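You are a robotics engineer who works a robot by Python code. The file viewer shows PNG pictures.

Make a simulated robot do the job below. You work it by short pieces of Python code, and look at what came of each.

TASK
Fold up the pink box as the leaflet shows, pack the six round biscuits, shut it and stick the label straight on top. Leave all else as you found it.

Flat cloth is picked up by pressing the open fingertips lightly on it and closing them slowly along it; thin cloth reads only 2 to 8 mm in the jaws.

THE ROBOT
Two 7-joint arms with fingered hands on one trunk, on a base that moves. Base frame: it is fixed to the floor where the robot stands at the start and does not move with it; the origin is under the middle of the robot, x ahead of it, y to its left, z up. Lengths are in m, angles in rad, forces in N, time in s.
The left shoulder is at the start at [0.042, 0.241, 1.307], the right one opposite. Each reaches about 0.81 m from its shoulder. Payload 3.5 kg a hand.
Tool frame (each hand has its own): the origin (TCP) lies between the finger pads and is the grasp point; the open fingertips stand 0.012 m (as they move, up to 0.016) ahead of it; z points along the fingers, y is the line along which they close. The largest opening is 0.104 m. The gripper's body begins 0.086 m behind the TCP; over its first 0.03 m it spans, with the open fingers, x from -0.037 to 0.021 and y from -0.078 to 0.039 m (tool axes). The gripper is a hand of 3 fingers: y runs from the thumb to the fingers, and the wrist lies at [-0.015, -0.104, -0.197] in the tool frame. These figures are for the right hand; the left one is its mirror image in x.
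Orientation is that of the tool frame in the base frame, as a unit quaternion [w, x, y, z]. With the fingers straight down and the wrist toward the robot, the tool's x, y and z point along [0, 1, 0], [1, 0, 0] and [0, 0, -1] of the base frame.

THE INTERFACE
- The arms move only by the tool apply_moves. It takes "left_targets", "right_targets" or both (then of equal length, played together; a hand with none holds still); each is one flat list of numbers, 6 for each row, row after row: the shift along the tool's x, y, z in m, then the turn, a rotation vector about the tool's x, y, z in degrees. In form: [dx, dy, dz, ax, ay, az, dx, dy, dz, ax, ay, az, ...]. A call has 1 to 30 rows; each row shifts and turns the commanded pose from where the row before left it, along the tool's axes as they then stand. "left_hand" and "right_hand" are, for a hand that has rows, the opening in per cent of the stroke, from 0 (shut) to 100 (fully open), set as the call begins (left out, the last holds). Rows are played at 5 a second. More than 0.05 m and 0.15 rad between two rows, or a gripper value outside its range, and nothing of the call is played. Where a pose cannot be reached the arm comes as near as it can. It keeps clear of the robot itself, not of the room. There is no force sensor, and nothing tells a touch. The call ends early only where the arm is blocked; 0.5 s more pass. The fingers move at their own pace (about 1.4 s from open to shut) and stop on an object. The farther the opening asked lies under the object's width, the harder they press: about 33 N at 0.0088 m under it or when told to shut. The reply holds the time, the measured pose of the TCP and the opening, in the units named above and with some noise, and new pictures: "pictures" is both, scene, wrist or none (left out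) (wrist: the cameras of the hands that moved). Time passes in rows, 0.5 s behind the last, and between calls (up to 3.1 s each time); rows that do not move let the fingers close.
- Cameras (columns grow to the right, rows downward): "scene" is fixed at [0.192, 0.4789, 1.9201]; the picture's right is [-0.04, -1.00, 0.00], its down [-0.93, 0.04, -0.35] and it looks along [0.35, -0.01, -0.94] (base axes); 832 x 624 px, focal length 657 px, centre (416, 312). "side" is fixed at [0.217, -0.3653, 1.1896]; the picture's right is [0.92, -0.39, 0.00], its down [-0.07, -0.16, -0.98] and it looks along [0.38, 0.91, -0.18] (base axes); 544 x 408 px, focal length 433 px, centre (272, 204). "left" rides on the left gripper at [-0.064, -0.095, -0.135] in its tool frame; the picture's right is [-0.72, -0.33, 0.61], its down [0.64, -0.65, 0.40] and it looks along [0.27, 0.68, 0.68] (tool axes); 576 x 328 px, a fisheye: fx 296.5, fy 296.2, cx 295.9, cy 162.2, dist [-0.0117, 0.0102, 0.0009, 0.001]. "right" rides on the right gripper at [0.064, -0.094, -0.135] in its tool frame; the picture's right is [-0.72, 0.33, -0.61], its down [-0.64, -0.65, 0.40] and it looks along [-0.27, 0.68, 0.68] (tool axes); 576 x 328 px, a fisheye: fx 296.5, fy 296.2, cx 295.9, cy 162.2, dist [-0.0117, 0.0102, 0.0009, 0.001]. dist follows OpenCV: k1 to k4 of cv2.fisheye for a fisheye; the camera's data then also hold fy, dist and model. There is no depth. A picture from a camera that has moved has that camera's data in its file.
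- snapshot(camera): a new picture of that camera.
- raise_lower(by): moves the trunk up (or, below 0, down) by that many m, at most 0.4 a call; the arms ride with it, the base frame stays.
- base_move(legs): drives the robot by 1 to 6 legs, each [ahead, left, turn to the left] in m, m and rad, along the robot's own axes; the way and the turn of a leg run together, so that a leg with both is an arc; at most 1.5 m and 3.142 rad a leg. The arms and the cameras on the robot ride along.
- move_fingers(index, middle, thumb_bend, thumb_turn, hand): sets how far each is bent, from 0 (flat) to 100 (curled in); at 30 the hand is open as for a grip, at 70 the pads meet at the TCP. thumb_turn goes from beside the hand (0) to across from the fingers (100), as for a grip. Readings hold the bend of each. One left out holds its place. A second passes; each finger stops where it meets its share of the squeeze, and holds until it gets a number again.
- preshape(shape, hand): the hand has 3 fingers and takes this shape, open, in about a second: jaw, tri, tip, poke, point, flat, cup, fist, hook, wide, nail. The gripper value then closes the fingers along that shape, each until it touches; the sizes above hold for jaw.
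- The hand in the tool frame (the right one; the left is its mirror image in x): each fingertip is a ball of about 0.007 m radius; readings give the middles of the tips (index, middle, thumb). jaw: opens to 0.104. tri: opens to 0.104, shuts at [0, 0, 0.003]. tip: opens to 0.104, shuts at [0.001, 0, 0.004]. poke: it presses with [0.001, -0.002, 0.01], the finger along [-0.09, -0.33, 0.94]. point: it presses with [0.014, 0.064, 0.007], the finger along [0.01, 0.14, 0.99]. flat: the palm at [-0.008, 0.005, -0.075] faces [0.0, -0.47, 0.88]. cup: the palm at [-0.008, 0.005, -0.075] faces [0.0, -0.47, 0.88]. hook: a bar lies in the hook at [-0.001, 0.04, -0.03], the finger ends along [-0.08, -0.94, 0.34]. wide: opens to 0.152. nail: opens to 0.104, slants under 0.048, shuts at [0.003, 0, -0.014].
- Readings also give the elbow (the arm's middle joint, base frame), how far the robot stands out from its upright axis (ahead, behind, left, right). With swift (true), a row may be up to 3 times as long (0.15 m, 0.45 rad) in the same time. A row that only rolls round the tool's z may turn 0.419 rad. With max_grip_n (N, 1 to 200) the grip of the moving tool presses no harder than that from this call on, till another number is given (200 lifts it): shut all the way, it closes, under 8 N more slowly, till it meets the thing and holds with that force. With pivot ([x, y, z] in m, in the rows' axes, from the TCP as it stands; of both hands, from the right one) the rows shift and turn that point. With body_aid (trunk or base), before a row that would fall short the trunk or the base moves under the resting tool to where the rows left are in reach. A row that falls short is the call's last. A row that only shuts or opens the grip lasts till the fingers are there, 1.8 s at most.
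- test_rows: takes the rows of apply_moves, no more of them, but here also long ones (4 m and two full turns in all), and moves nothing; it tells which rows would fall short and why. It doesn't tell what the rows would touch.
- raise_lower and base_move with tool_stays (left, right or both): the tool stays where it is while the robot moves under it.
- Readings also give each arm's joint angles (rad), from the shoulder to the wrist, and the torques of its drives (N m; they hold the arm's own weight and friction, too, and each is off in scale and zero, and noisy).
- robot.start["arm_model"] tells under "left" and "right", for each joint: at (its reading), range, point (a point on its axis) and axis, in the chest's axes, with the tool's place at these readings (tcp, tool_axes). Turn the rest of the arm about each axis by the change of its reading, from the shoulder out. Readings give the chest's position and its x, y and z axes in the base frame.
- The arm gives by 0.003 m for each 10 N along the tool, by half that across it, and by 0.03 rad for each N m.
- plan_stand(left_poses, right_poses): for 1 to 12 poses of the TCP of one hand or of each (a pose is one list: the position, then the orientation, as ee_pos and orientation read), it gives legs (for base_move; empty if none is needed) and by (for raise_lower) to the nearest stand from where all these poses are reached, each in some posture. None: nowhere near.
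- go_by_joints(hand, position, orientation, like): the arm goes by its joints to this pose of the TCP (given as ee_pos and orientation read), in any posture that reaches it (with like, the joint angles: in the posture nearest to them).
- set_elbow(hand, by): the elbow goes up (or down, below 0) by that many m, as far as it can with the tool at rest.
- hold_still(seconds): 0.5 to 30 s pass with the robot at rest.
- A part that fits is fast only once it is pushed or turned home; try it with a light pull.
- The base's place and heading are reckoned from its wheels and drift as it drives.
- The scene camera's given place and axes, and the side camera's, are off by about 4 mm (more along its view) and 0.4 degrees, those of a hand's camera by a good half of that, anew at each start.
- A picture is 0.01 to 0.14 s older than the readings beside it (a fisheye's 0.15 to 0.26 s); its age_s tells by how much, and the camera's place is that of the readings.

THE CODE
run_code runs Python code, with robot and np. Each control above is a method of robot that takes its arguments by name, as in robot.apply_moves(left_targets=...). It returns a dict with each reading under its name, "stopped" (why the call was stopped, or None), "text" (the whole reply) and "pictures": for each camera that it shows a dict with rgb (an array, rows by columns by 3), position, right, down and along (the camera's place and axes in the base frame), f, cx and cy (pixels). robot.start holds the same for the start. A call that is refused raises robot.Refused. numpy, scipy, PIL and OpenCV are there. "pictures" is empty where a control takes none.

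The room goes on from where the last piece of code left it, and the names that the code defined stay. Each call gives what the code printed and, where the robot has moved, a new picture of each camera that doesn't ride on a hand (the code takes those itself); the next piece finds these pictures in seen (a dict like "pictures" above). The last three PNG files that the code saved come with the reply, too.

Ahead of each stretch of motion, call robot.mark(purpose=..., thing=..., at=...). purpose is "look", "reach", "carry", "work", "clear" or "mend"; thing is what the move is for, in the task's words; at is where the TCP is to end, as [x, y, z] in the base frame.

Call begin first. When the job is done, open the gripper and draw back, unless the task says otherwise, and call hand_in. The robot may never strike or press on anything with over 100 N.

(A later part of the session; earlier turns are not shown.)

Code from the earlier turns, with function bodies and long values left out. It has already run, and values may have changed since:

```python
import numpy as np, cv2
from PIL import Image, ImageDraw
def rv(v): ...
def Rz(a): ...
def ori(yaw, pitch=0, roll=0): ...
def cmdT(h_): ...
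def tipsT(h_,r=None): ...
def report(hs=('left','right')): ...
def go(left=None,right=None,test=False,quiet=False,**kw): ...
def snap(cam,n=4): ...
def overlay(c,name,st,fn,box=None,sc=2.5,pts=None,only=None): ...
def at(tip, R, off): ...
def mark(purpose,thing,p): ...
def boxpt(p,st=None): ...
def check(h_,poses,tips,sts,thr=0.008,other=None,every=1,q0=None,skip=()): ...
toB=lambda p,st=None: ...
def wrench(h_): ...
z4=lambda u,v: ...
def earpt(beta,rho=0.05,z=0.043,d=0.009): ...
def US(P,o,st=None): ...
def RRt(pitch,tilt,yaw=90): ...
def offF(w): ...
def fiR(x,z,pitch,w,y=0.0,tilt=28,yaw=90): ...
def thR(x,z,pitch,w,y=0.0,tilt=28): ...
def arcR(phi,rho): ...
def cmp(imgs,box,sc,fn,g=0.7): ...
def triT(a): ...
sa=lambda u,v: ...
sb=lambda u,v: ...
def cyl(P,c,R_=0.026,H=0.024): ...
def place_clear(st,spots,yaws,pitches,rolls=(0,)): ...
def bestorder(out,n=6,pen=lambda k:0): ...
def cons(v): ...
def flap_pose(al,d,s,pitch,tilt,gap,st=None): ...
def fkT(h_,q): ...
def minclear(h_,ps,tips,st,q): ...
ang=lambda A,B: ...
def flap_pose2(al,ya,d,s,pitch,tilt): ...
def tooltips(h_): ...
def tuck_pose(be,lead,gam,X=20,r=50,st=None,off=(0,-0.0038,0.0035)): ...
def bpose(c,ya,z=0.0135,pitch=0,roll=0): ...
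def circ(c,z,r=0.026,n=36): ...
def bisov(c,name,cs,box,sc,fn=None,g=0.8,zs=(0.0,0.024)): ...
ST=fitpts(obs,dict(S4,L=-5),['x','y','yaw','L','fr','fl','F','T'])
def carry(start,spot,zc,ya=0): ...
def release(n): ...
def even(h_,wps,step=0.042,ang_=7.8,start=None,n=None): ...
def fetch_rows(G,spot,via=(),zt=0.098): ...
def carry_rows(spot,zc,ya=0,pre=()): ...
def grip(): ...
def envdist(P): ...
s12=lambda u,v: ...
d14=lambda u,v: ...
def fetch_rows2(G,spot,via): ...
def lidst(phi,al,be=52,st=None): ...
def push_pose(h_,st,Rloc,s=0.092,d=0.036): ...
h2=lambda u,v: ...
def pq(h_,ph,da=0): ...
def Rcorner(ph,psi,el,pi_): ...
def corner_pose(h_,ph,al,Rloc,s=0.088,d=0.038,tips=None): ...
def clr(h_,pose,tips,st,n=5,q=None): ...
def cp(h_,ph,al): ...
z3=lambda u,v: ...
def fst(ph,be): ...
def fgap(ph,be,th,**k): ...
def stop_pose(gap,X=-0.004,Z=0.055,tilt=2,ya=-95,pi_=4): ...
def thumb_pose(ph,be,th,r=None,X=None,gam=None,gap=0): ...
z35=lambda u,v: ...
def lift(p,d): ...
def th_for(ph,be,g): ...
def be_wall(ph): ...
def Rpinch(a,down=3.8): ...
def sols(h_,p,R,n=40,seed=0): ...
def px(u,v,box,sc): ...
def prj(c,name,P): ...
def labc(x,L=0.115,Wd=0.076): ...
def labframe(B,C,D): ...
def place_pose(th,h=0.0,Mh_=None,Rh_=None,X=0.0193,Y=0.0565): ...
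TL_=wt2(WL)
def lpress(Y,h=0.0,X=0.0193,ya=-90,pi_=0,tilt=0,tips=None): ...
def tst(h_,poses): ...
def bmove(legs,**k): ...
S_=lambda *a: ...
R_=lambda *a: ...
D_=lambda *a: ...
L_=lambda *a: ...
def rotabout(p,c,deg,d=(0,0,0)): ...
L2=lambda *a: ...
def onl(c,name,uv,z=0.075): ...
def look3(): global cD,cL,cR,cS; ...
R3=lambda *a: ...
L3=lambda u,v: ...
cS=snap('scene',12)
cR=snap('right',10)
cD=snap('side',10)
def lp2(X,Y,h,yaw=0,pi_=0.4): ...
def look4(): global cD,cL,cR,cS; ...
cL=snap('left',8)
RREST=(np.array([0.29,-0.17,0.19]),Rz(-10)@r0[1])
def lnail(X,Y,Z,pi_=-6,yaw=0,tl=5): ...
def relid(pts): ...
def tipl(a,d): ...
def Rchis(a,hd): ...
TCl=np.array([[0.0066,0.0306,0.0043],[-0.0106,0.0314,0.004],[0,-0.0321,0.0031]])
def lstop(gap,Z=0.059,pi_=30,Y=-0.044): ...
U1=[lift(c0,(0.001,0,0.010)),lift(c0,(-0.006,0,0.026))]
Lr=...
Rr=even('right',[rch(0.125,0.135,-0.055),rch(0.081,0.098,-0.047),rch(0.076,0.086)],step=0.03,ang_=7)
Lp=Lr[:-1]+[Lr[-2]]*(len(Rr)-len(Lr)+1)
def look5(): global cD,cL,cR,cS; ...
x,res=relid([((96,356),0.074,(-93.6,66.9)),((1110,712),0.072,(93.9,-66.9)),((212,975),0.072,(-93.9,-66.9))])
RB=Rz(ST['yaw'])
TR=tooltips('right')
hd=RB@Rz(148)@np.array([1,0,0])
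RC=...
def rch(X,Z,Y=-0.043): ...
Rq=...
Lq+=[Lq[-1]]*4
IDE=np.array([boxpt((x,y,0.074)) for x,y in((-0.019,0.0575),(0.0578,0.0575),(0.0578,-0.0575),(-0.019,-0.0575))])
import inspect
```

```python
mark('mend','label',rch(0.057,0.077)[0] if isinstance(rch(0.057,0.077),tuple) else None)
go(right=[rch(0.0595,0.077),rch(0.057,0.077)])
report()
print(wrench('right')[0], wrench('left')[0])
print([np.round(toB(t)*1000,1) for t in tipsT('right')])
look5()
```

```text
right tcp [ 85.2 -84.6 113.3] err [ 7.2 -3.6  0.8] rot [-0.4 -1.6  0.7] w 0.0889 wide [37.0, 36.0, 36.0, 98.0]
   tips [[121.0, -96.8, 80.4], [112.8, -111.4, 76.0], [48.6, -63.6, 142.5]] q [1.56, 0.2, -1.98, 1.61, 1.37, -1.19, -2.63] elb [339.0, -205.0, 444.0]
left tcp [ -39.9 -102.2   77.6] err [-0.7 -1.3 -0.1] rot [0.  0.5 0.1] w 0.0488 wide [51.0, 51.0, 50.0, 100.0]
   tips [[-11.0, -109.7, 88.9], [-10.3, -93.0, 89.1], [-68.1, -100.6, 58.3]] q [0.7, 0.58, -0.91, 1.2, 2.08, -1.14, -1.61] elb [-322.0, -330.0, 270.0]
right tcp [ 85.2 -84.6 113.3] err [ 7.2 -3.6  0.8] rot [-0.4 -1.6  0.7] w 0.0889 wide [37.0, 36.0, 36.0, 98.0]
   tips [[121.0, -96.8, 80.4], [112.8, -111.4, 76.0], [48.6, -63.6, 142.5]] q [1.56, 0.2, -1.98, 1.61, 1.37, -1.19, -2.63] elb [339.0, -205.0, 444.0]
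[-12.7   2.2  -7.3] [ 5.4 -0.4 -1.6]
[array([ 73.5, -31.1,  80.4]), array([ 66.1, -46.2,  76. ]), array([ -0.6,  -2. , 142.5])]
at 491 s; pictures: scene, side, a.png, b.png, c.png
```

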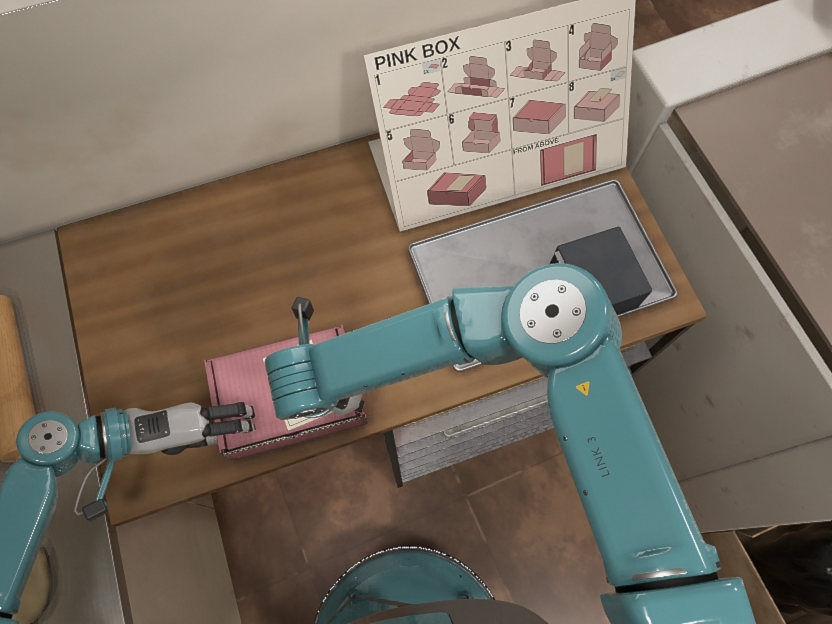

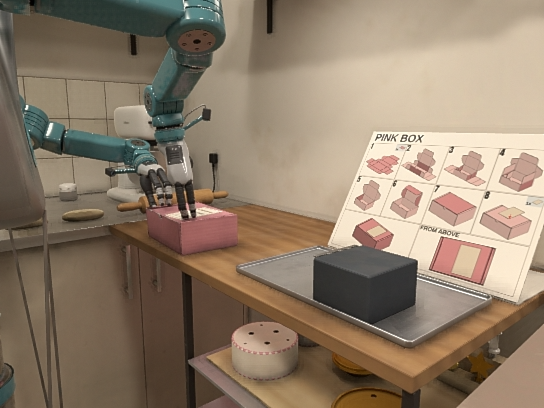

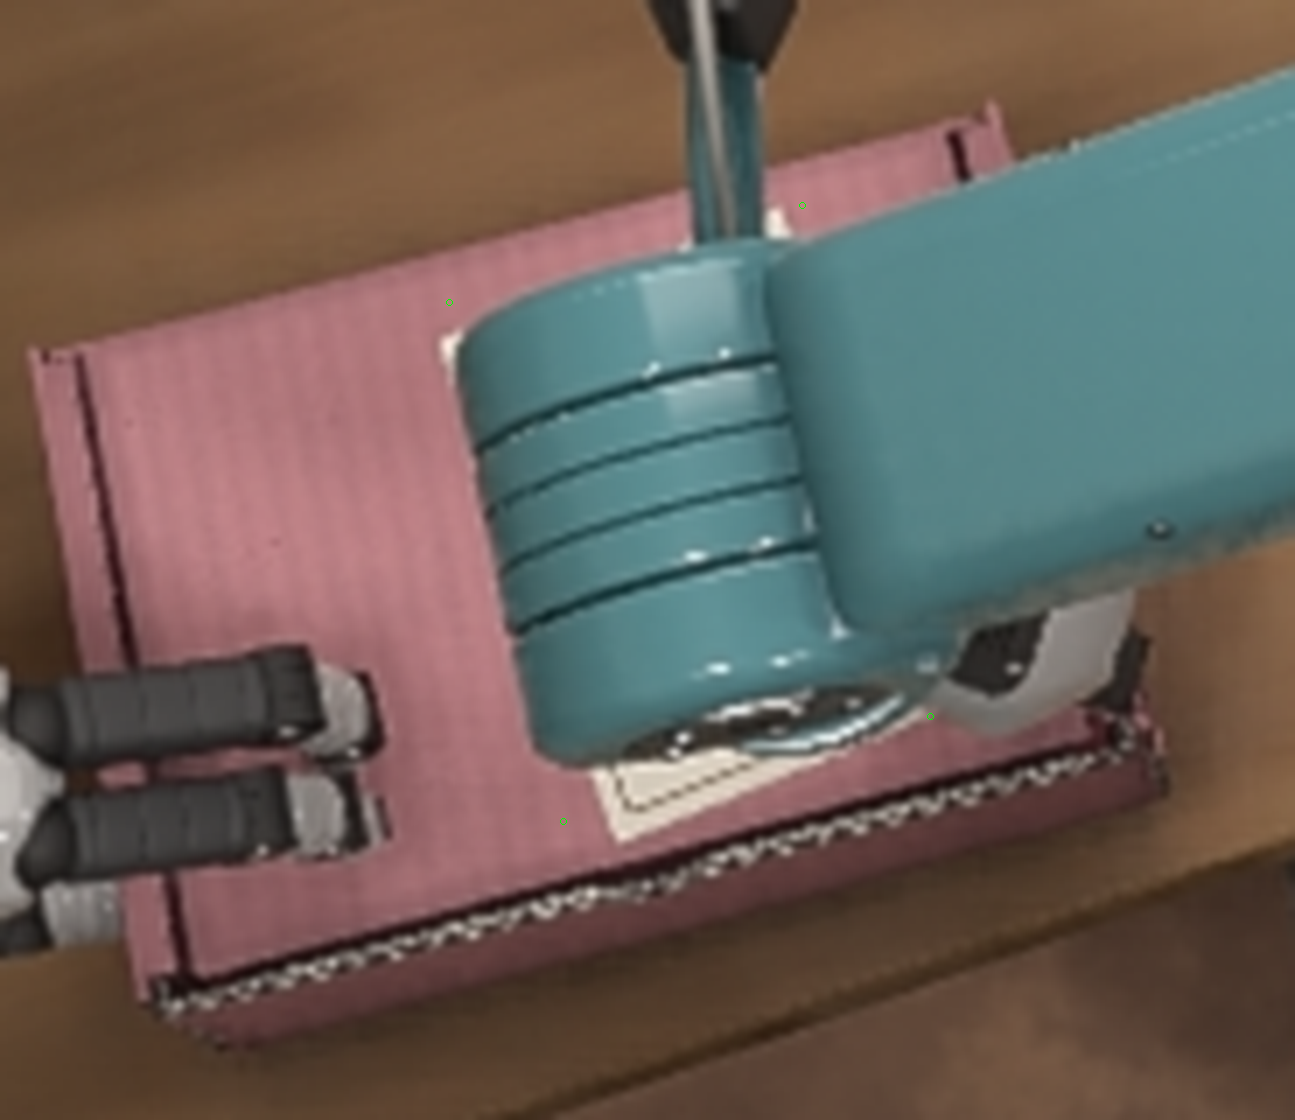

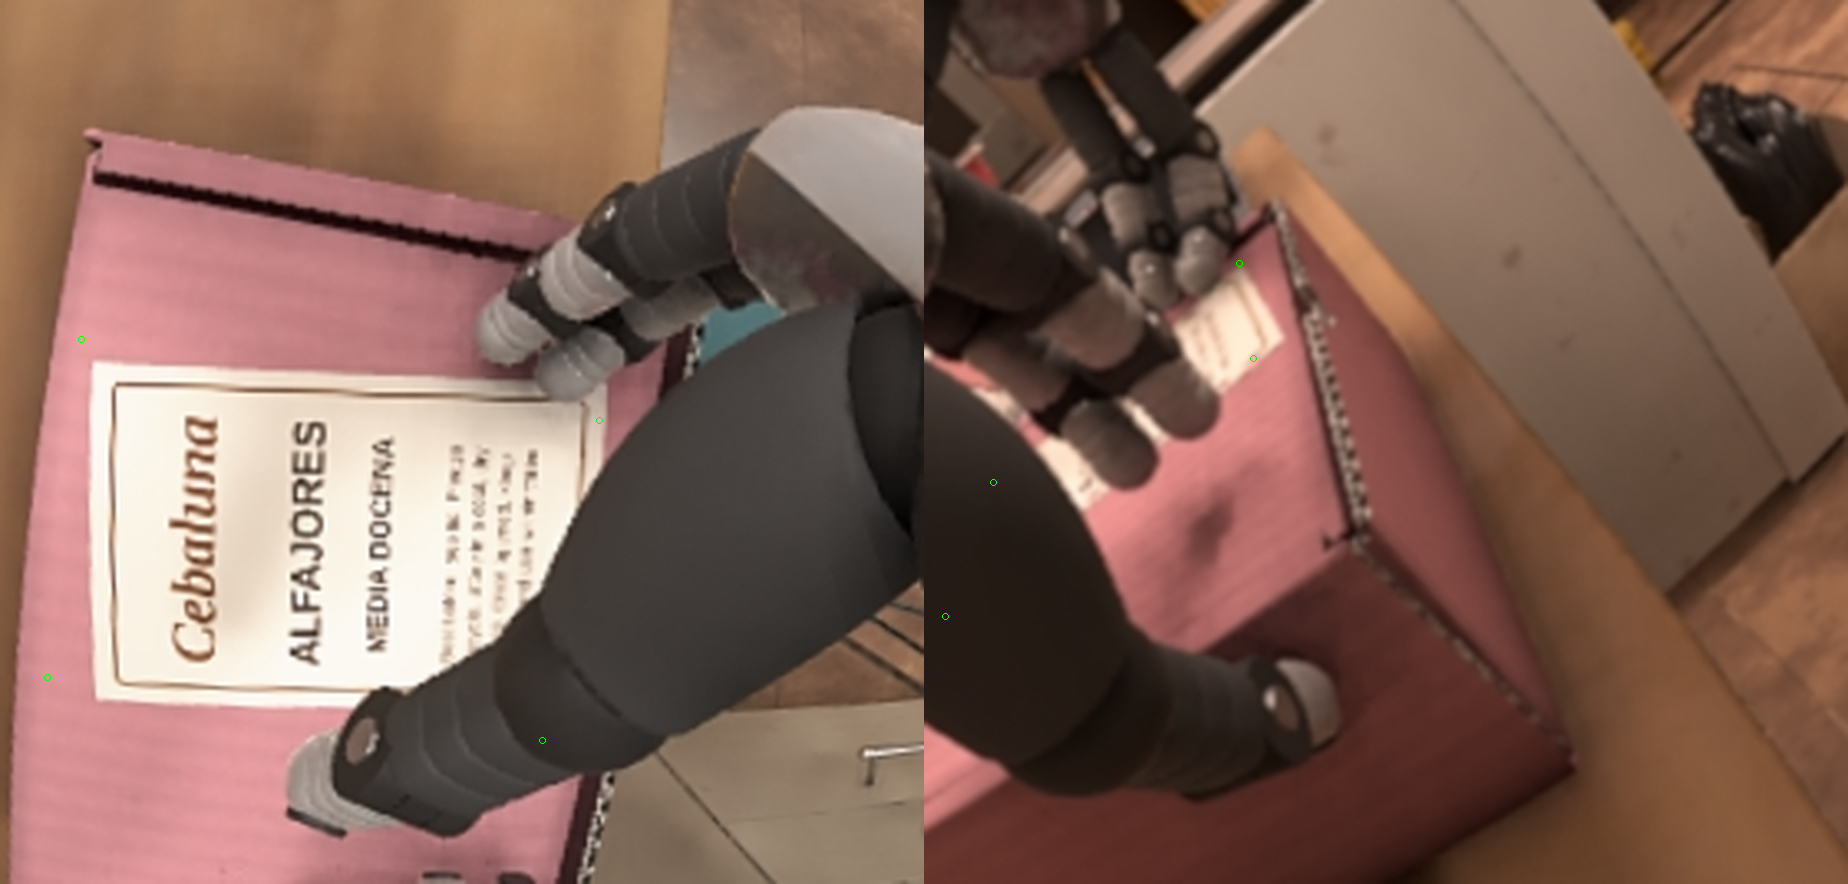

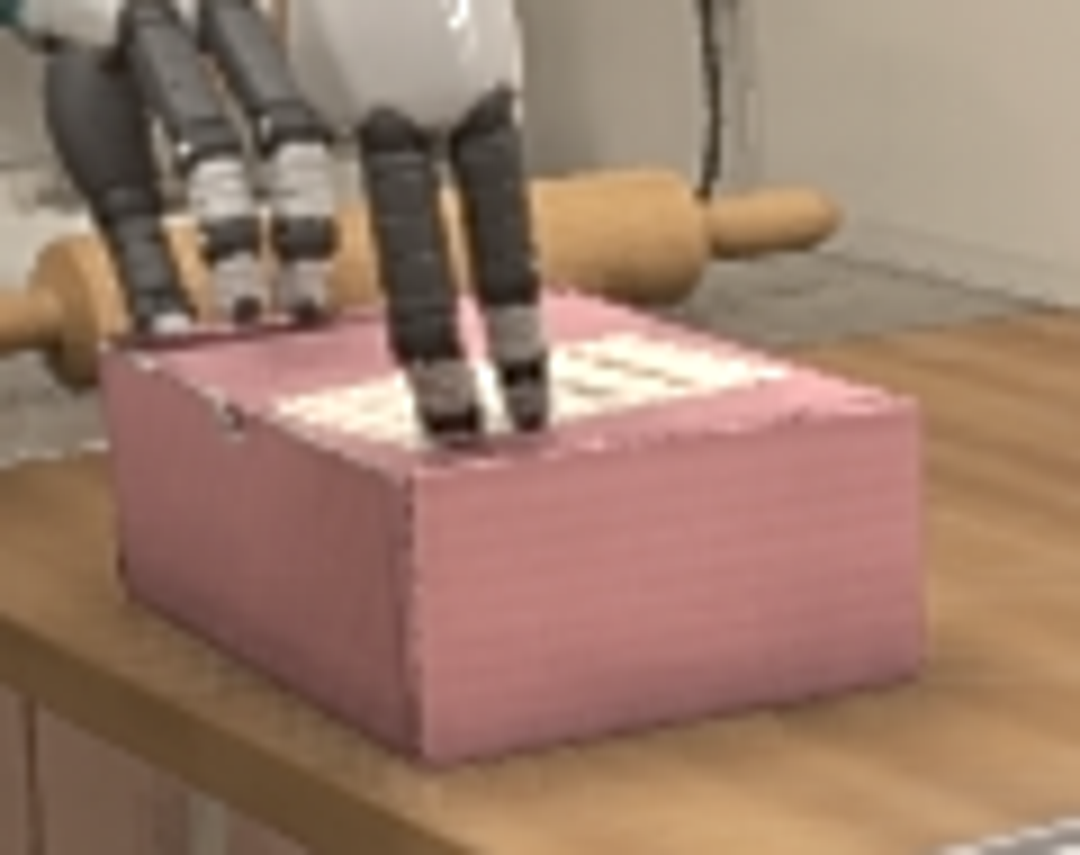

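```python
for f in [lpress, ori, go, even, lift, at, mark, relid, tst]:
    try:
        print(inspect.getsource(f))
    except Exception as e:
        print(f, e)
print(TL_, TCl, TR, ST, RREST)
print(cmdT('left'), cmdT('right'))
```

```text
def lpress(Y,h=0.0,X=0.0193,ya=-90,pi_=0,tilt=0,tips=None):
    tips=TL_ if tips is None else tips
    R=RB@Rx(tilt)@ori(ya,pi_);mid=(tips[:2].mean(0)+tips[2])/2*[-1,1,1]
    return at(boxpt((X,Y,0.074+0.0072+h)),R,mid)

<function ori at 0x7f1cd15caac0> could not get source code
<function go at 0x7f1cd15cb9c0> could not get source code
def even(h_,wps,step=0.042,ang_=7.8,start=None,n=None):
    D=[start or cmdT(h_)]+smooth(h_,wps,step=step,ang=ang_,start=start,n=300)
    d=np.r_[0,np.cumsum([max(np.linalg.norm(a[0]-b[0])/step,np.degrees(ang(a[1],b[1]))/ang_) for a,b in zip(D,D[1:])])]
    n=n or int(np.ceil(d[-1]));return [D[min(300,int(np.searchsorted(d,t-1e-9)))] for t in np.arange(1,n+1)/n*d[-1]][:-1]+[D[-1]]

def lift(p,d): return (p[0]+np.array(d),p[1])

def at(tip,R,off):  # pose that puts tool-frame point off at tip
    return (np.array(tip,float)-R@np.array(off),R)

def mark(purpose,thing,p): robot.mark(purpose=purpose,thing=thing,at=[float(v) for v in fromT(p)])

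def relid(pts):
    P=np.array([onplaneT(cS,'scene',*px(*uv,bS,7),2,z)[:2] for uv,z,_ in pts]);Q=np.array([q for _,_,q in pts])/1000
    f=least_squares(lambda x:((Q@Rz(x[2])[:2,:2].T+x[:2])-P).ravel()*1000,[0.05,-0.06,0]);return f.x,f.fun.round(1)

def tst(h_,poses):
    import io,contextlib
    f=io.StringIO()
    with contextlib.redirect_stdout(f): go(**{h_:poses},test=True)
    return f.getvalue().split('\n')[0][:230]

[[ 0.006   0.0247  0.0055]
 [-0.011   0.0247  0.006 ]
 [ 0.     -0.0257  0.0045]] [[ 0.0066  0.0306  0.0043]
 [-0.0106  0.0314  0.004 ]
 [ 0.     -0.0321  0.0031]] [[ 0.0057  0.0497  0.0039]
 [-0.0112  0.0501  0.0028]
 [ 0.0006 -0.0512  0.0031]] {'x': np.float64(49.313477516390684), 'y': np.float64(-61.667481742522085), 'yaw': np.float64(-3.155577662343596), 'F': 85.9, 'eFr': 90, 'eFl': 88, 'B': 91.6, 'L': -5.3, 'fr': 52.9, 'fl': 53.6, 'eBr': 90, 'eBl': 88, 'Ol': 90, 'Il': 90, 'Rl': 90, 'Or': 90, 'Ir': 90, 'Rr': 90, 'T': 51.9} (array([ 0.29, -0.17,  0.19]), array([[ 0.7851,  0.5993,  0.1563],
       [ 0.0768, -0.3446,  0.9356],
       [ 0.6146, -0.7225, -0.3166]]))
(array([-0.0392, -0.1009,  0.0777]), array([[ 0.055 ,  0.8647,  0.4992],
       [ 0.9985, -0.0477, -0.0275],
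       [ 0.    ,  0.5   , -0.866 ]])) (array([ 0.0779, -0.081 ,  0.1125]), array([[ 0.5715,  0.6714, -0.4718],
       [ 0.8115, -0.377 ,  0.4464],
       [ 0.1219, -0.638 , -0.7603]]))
at 491 s; pictures: none, as the robot has not moved
```

```python
def lp3(X,Y,h,yaw=7.1): return lpress(Y,h,X=X,ya=-90+yaw,pi_=0.8,tips=TCl)
LC=np.array([0.0226,-0.0019]);uL=np.array([np.cos(np.radians(7.1)),np.sin(np.radians(7.1))]);vL=np.array([-uL[1],uL[0]])
r1=[rch(0.064,0.0785),rch(0.068,0.086)]
r2=even('right',[rch(0.085,0.115),RREST],start=r1[-1])
print(len(r2),tst('right',r1+r2))
l1=[cmdT('left'),lstop(0.004,0.063)]
pn=LC-0.040*vL
l2=even('left',[lstop(0.008,0.095),lp3(*pn,0.022)],start=l1[-1],n=len(r2))
print(len(l2),tst('left',l1+l2))
for a,b in zip(l1+l2,r1+r2):
    tl=[toB(a[0]+a[1]@(t*[-1,1,1])) for t in TCl]; tr=[toB(b[0]+b[1]@t) for t in TR]
    print(np.round(np.array(tl)[[0,2]]*1000).tolist(),np.round(np.array(tr)[[1,2]]*1000).tolist())
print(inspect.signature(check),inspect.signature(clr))
print(go(left=l1+l2,right=r1+r2,test=True))
```

```text
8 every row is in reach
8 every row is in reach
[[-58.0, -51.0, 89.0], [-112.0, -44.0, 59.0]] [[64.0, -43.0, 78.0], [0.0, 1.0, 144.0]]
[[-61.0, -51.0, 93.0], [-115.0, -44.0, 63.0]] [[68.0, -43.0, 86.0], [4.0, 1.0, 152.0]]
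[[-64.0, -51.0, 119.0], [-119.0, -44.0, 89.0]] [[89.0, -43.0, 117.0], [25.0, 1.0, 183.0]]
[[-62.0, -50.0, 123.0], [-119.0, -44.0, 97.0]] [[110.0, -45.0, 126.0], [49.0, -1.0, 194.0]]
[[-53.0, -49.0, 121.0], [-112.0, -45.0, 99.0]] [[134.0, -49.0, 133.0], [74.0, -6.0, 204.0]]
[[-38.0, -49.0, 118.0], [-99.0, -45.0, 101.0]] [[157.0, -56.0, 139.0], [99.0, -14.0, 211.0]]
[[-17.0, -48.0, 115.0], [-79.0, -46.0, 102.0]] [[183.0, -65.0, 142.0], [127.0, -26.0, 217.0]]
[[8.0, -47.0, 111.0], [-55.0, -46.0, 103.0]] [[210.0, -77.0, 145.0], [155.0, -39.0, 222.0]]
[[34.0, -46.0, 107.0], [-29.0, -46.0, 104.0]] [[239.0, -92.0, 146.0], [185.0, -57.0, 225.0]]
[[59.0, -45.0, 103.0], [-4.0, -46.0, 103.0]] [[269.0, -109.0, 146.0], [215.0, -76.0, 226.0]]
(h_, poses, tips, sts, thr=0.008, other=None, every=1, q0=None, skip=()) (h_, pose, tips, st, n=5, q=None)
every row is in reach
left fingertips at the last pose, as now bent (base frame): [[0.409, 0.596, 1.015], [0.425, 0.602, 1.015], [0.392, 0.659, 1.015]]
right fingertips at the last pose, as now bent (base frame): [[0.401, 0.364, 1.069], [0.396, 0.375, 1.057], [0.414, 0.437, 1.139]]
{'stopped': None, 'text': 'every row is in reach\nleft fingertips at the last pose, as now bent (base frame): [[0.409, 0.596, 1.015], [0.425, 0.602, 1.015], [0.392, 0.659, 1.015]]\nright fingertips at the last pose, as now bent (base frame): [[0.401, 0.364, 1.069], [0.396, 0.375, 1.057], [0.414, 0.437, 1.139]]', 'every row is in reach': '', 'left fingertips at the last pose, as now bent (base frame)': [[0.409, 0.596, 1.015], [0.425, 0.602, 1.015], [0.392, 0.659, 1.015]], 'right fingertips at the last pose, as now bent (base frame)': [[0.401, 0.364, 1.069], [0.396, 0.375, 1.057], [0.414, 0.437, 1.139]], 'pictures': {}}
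at 491 s; pictures: scene, side
```

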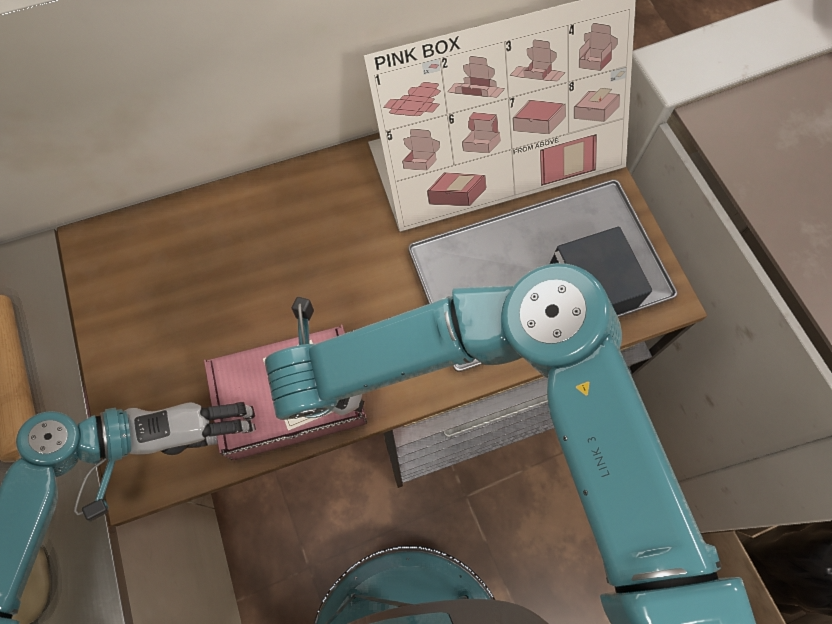

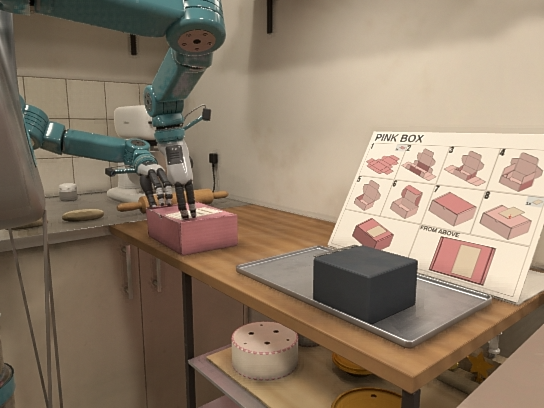

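```python
prevR=cR;prevS=cS
mark('mend','label',rch(0.051,0.077)[0])
go(right=[rch(0.054,0.077),rch(0.051,0.077)])
print(wrench('right')[0], wrench('left')[0])
print([np.round(toB(t)*1000,1) for t in tipsT('right')])
look5()
```

```text
right tcp [ 79.4 -83.4 113.5] err [ 7.4 -2.7  1. ] rot [-0.4 -1.9  0.5] w 0.0889 wide [37.0, 36.0, 36.0, 98.0]
   tips [[115.4, -95.6, 80.8], [107.1, -110.3, 76.3], [42.7, -62.3, 142.6]] q [1.55, 0.19, -1.98, 1.59, 1.37, -1.2, -2.63] elb [335.0, -206.0, 442.0]
[-15.7   2.9  -6.3] [ 9.  -1.1 -2. ]
[array([ 67.8, -30.3,  80.8]), array([ 60.4, -45.4,  76.3]), array([ -6.5,  -1. , 142.6])]
at 492 s; pictures: scene, side, a.png, b.png, c.png
```

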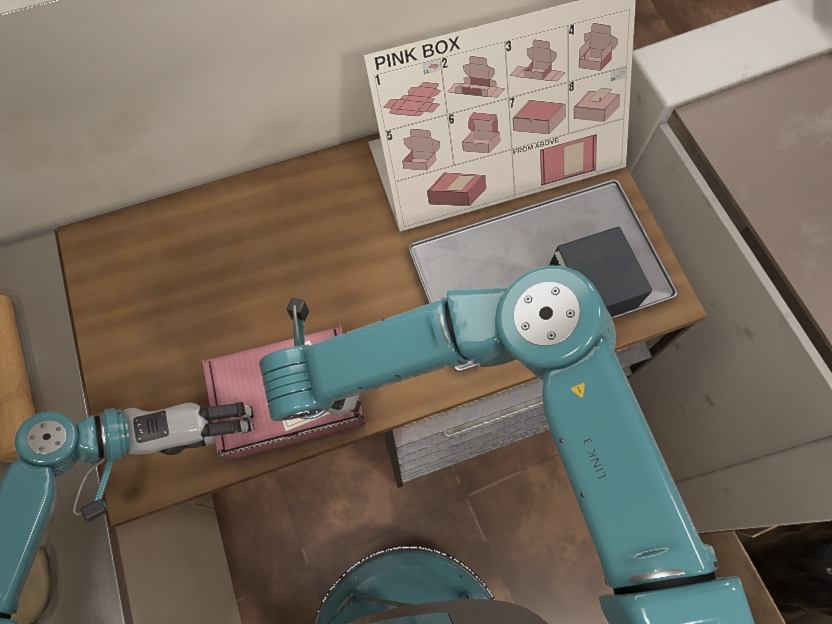

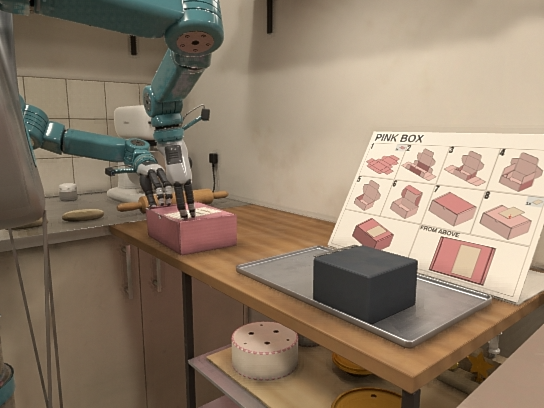

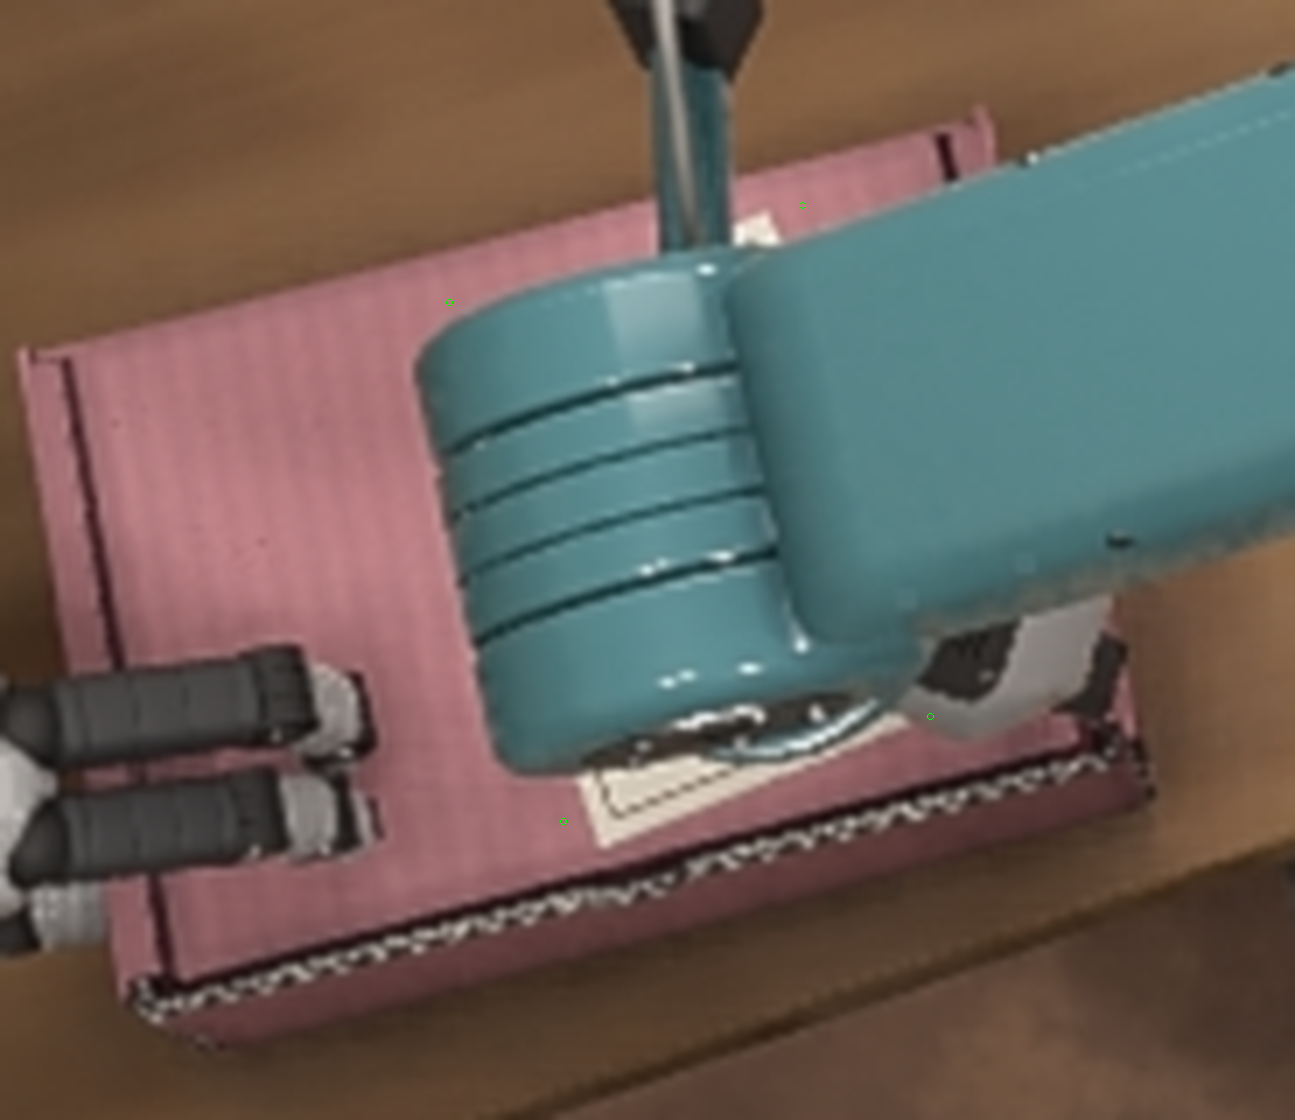

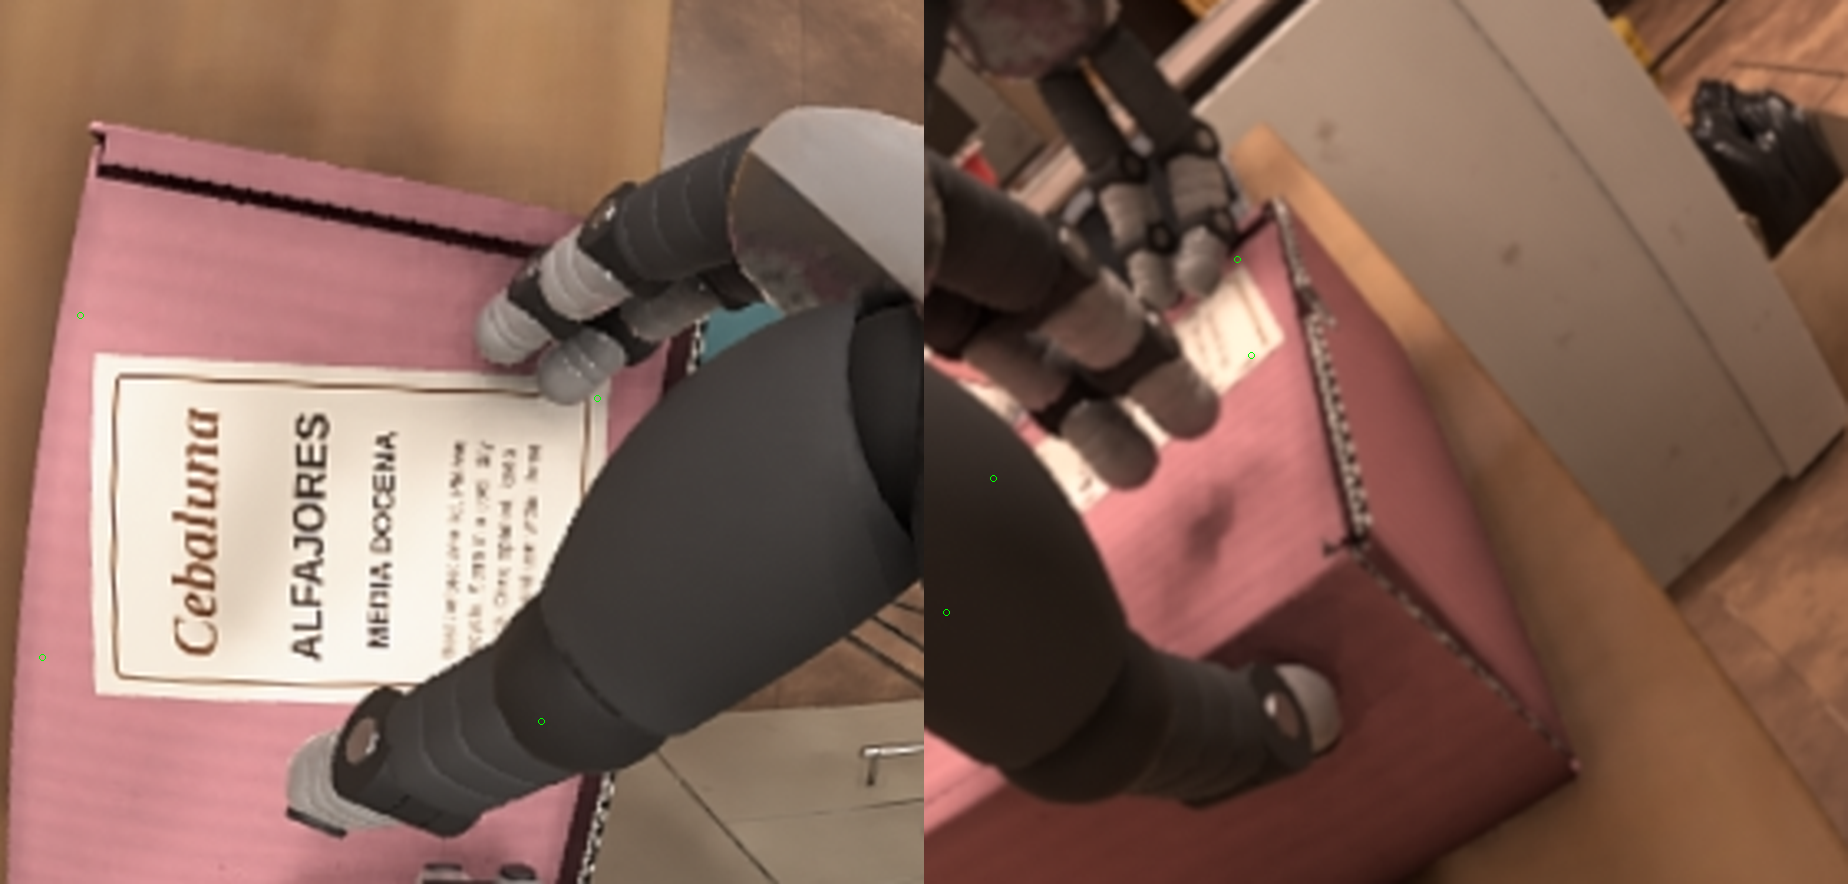

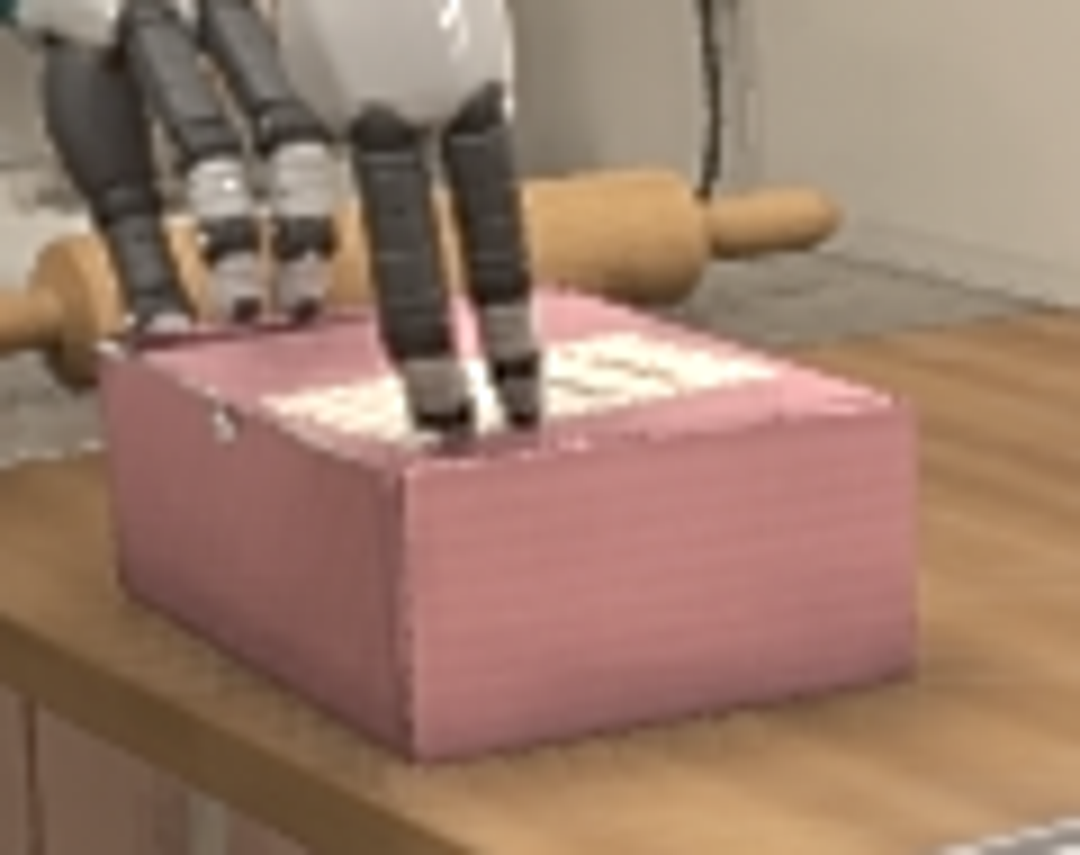

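```python
r1=[rch(0.059,0.0785),rch(0.063,0.087)]
r2=even('right',[rch(0.082,0.115),RREST],start=r1[-1])
l1=[cmdT('left'),lstop(0.007,0.063)]
LC=np.array([0.0200,-0.0019]);pn=LC-0.040*vL
l2=even('left',[lstop(0.011,0.097),lp3(*pn,0.020)],start=l1[-1],n=len(r2))
print(tst('right',r1+r2),tst('left',l1+l2))
mark('clear','label',RREST[0])
go(left=l1+l2,right=r1+r2)
print(wrench('right')[0], wrench('left')[0])
look5()
```

```text
every row is in reach every row is in reach
left tcp [  73.8 -107.5  105.3] err [ 1.3 -1.9  0.5] rot [ 0.2  0.3 -0.1] w 0.0461 wide [51.0, 51.0, 53.0, 100.0]
   tips [[105.2, -111.3, 101.0], [104.1, -94.6, 101.3], [43.2, -109.4, 102.3]] q [1.04, 0.38, -1.32, 1.51, 1.37, -0.97, -0.55] elb [-264.0, -261.0, 318.0]
right tcp [ 289.9 -169.5  193.6] err [-0.1  0.5  3.6] rot [ 0.  -0.   0.3] w 0.0875 wide [37.0, 38.0, 36.0, 98.0]
   tips [[324.9, -182.4, 160.0], [310.9, -183.6, 149.8], [260.1, -149.1, 230.0]] q [1.64, 0.42, -2.26, 2.4, 0.81, -1.88, -1.32] elb [411.0, -222.0, 461.0]
[ 0.1  0.4 -0.4] [-0.1 -0.  -0.9]
at 495 s; pictures: scene, side, a.png, b.png, c.png
```

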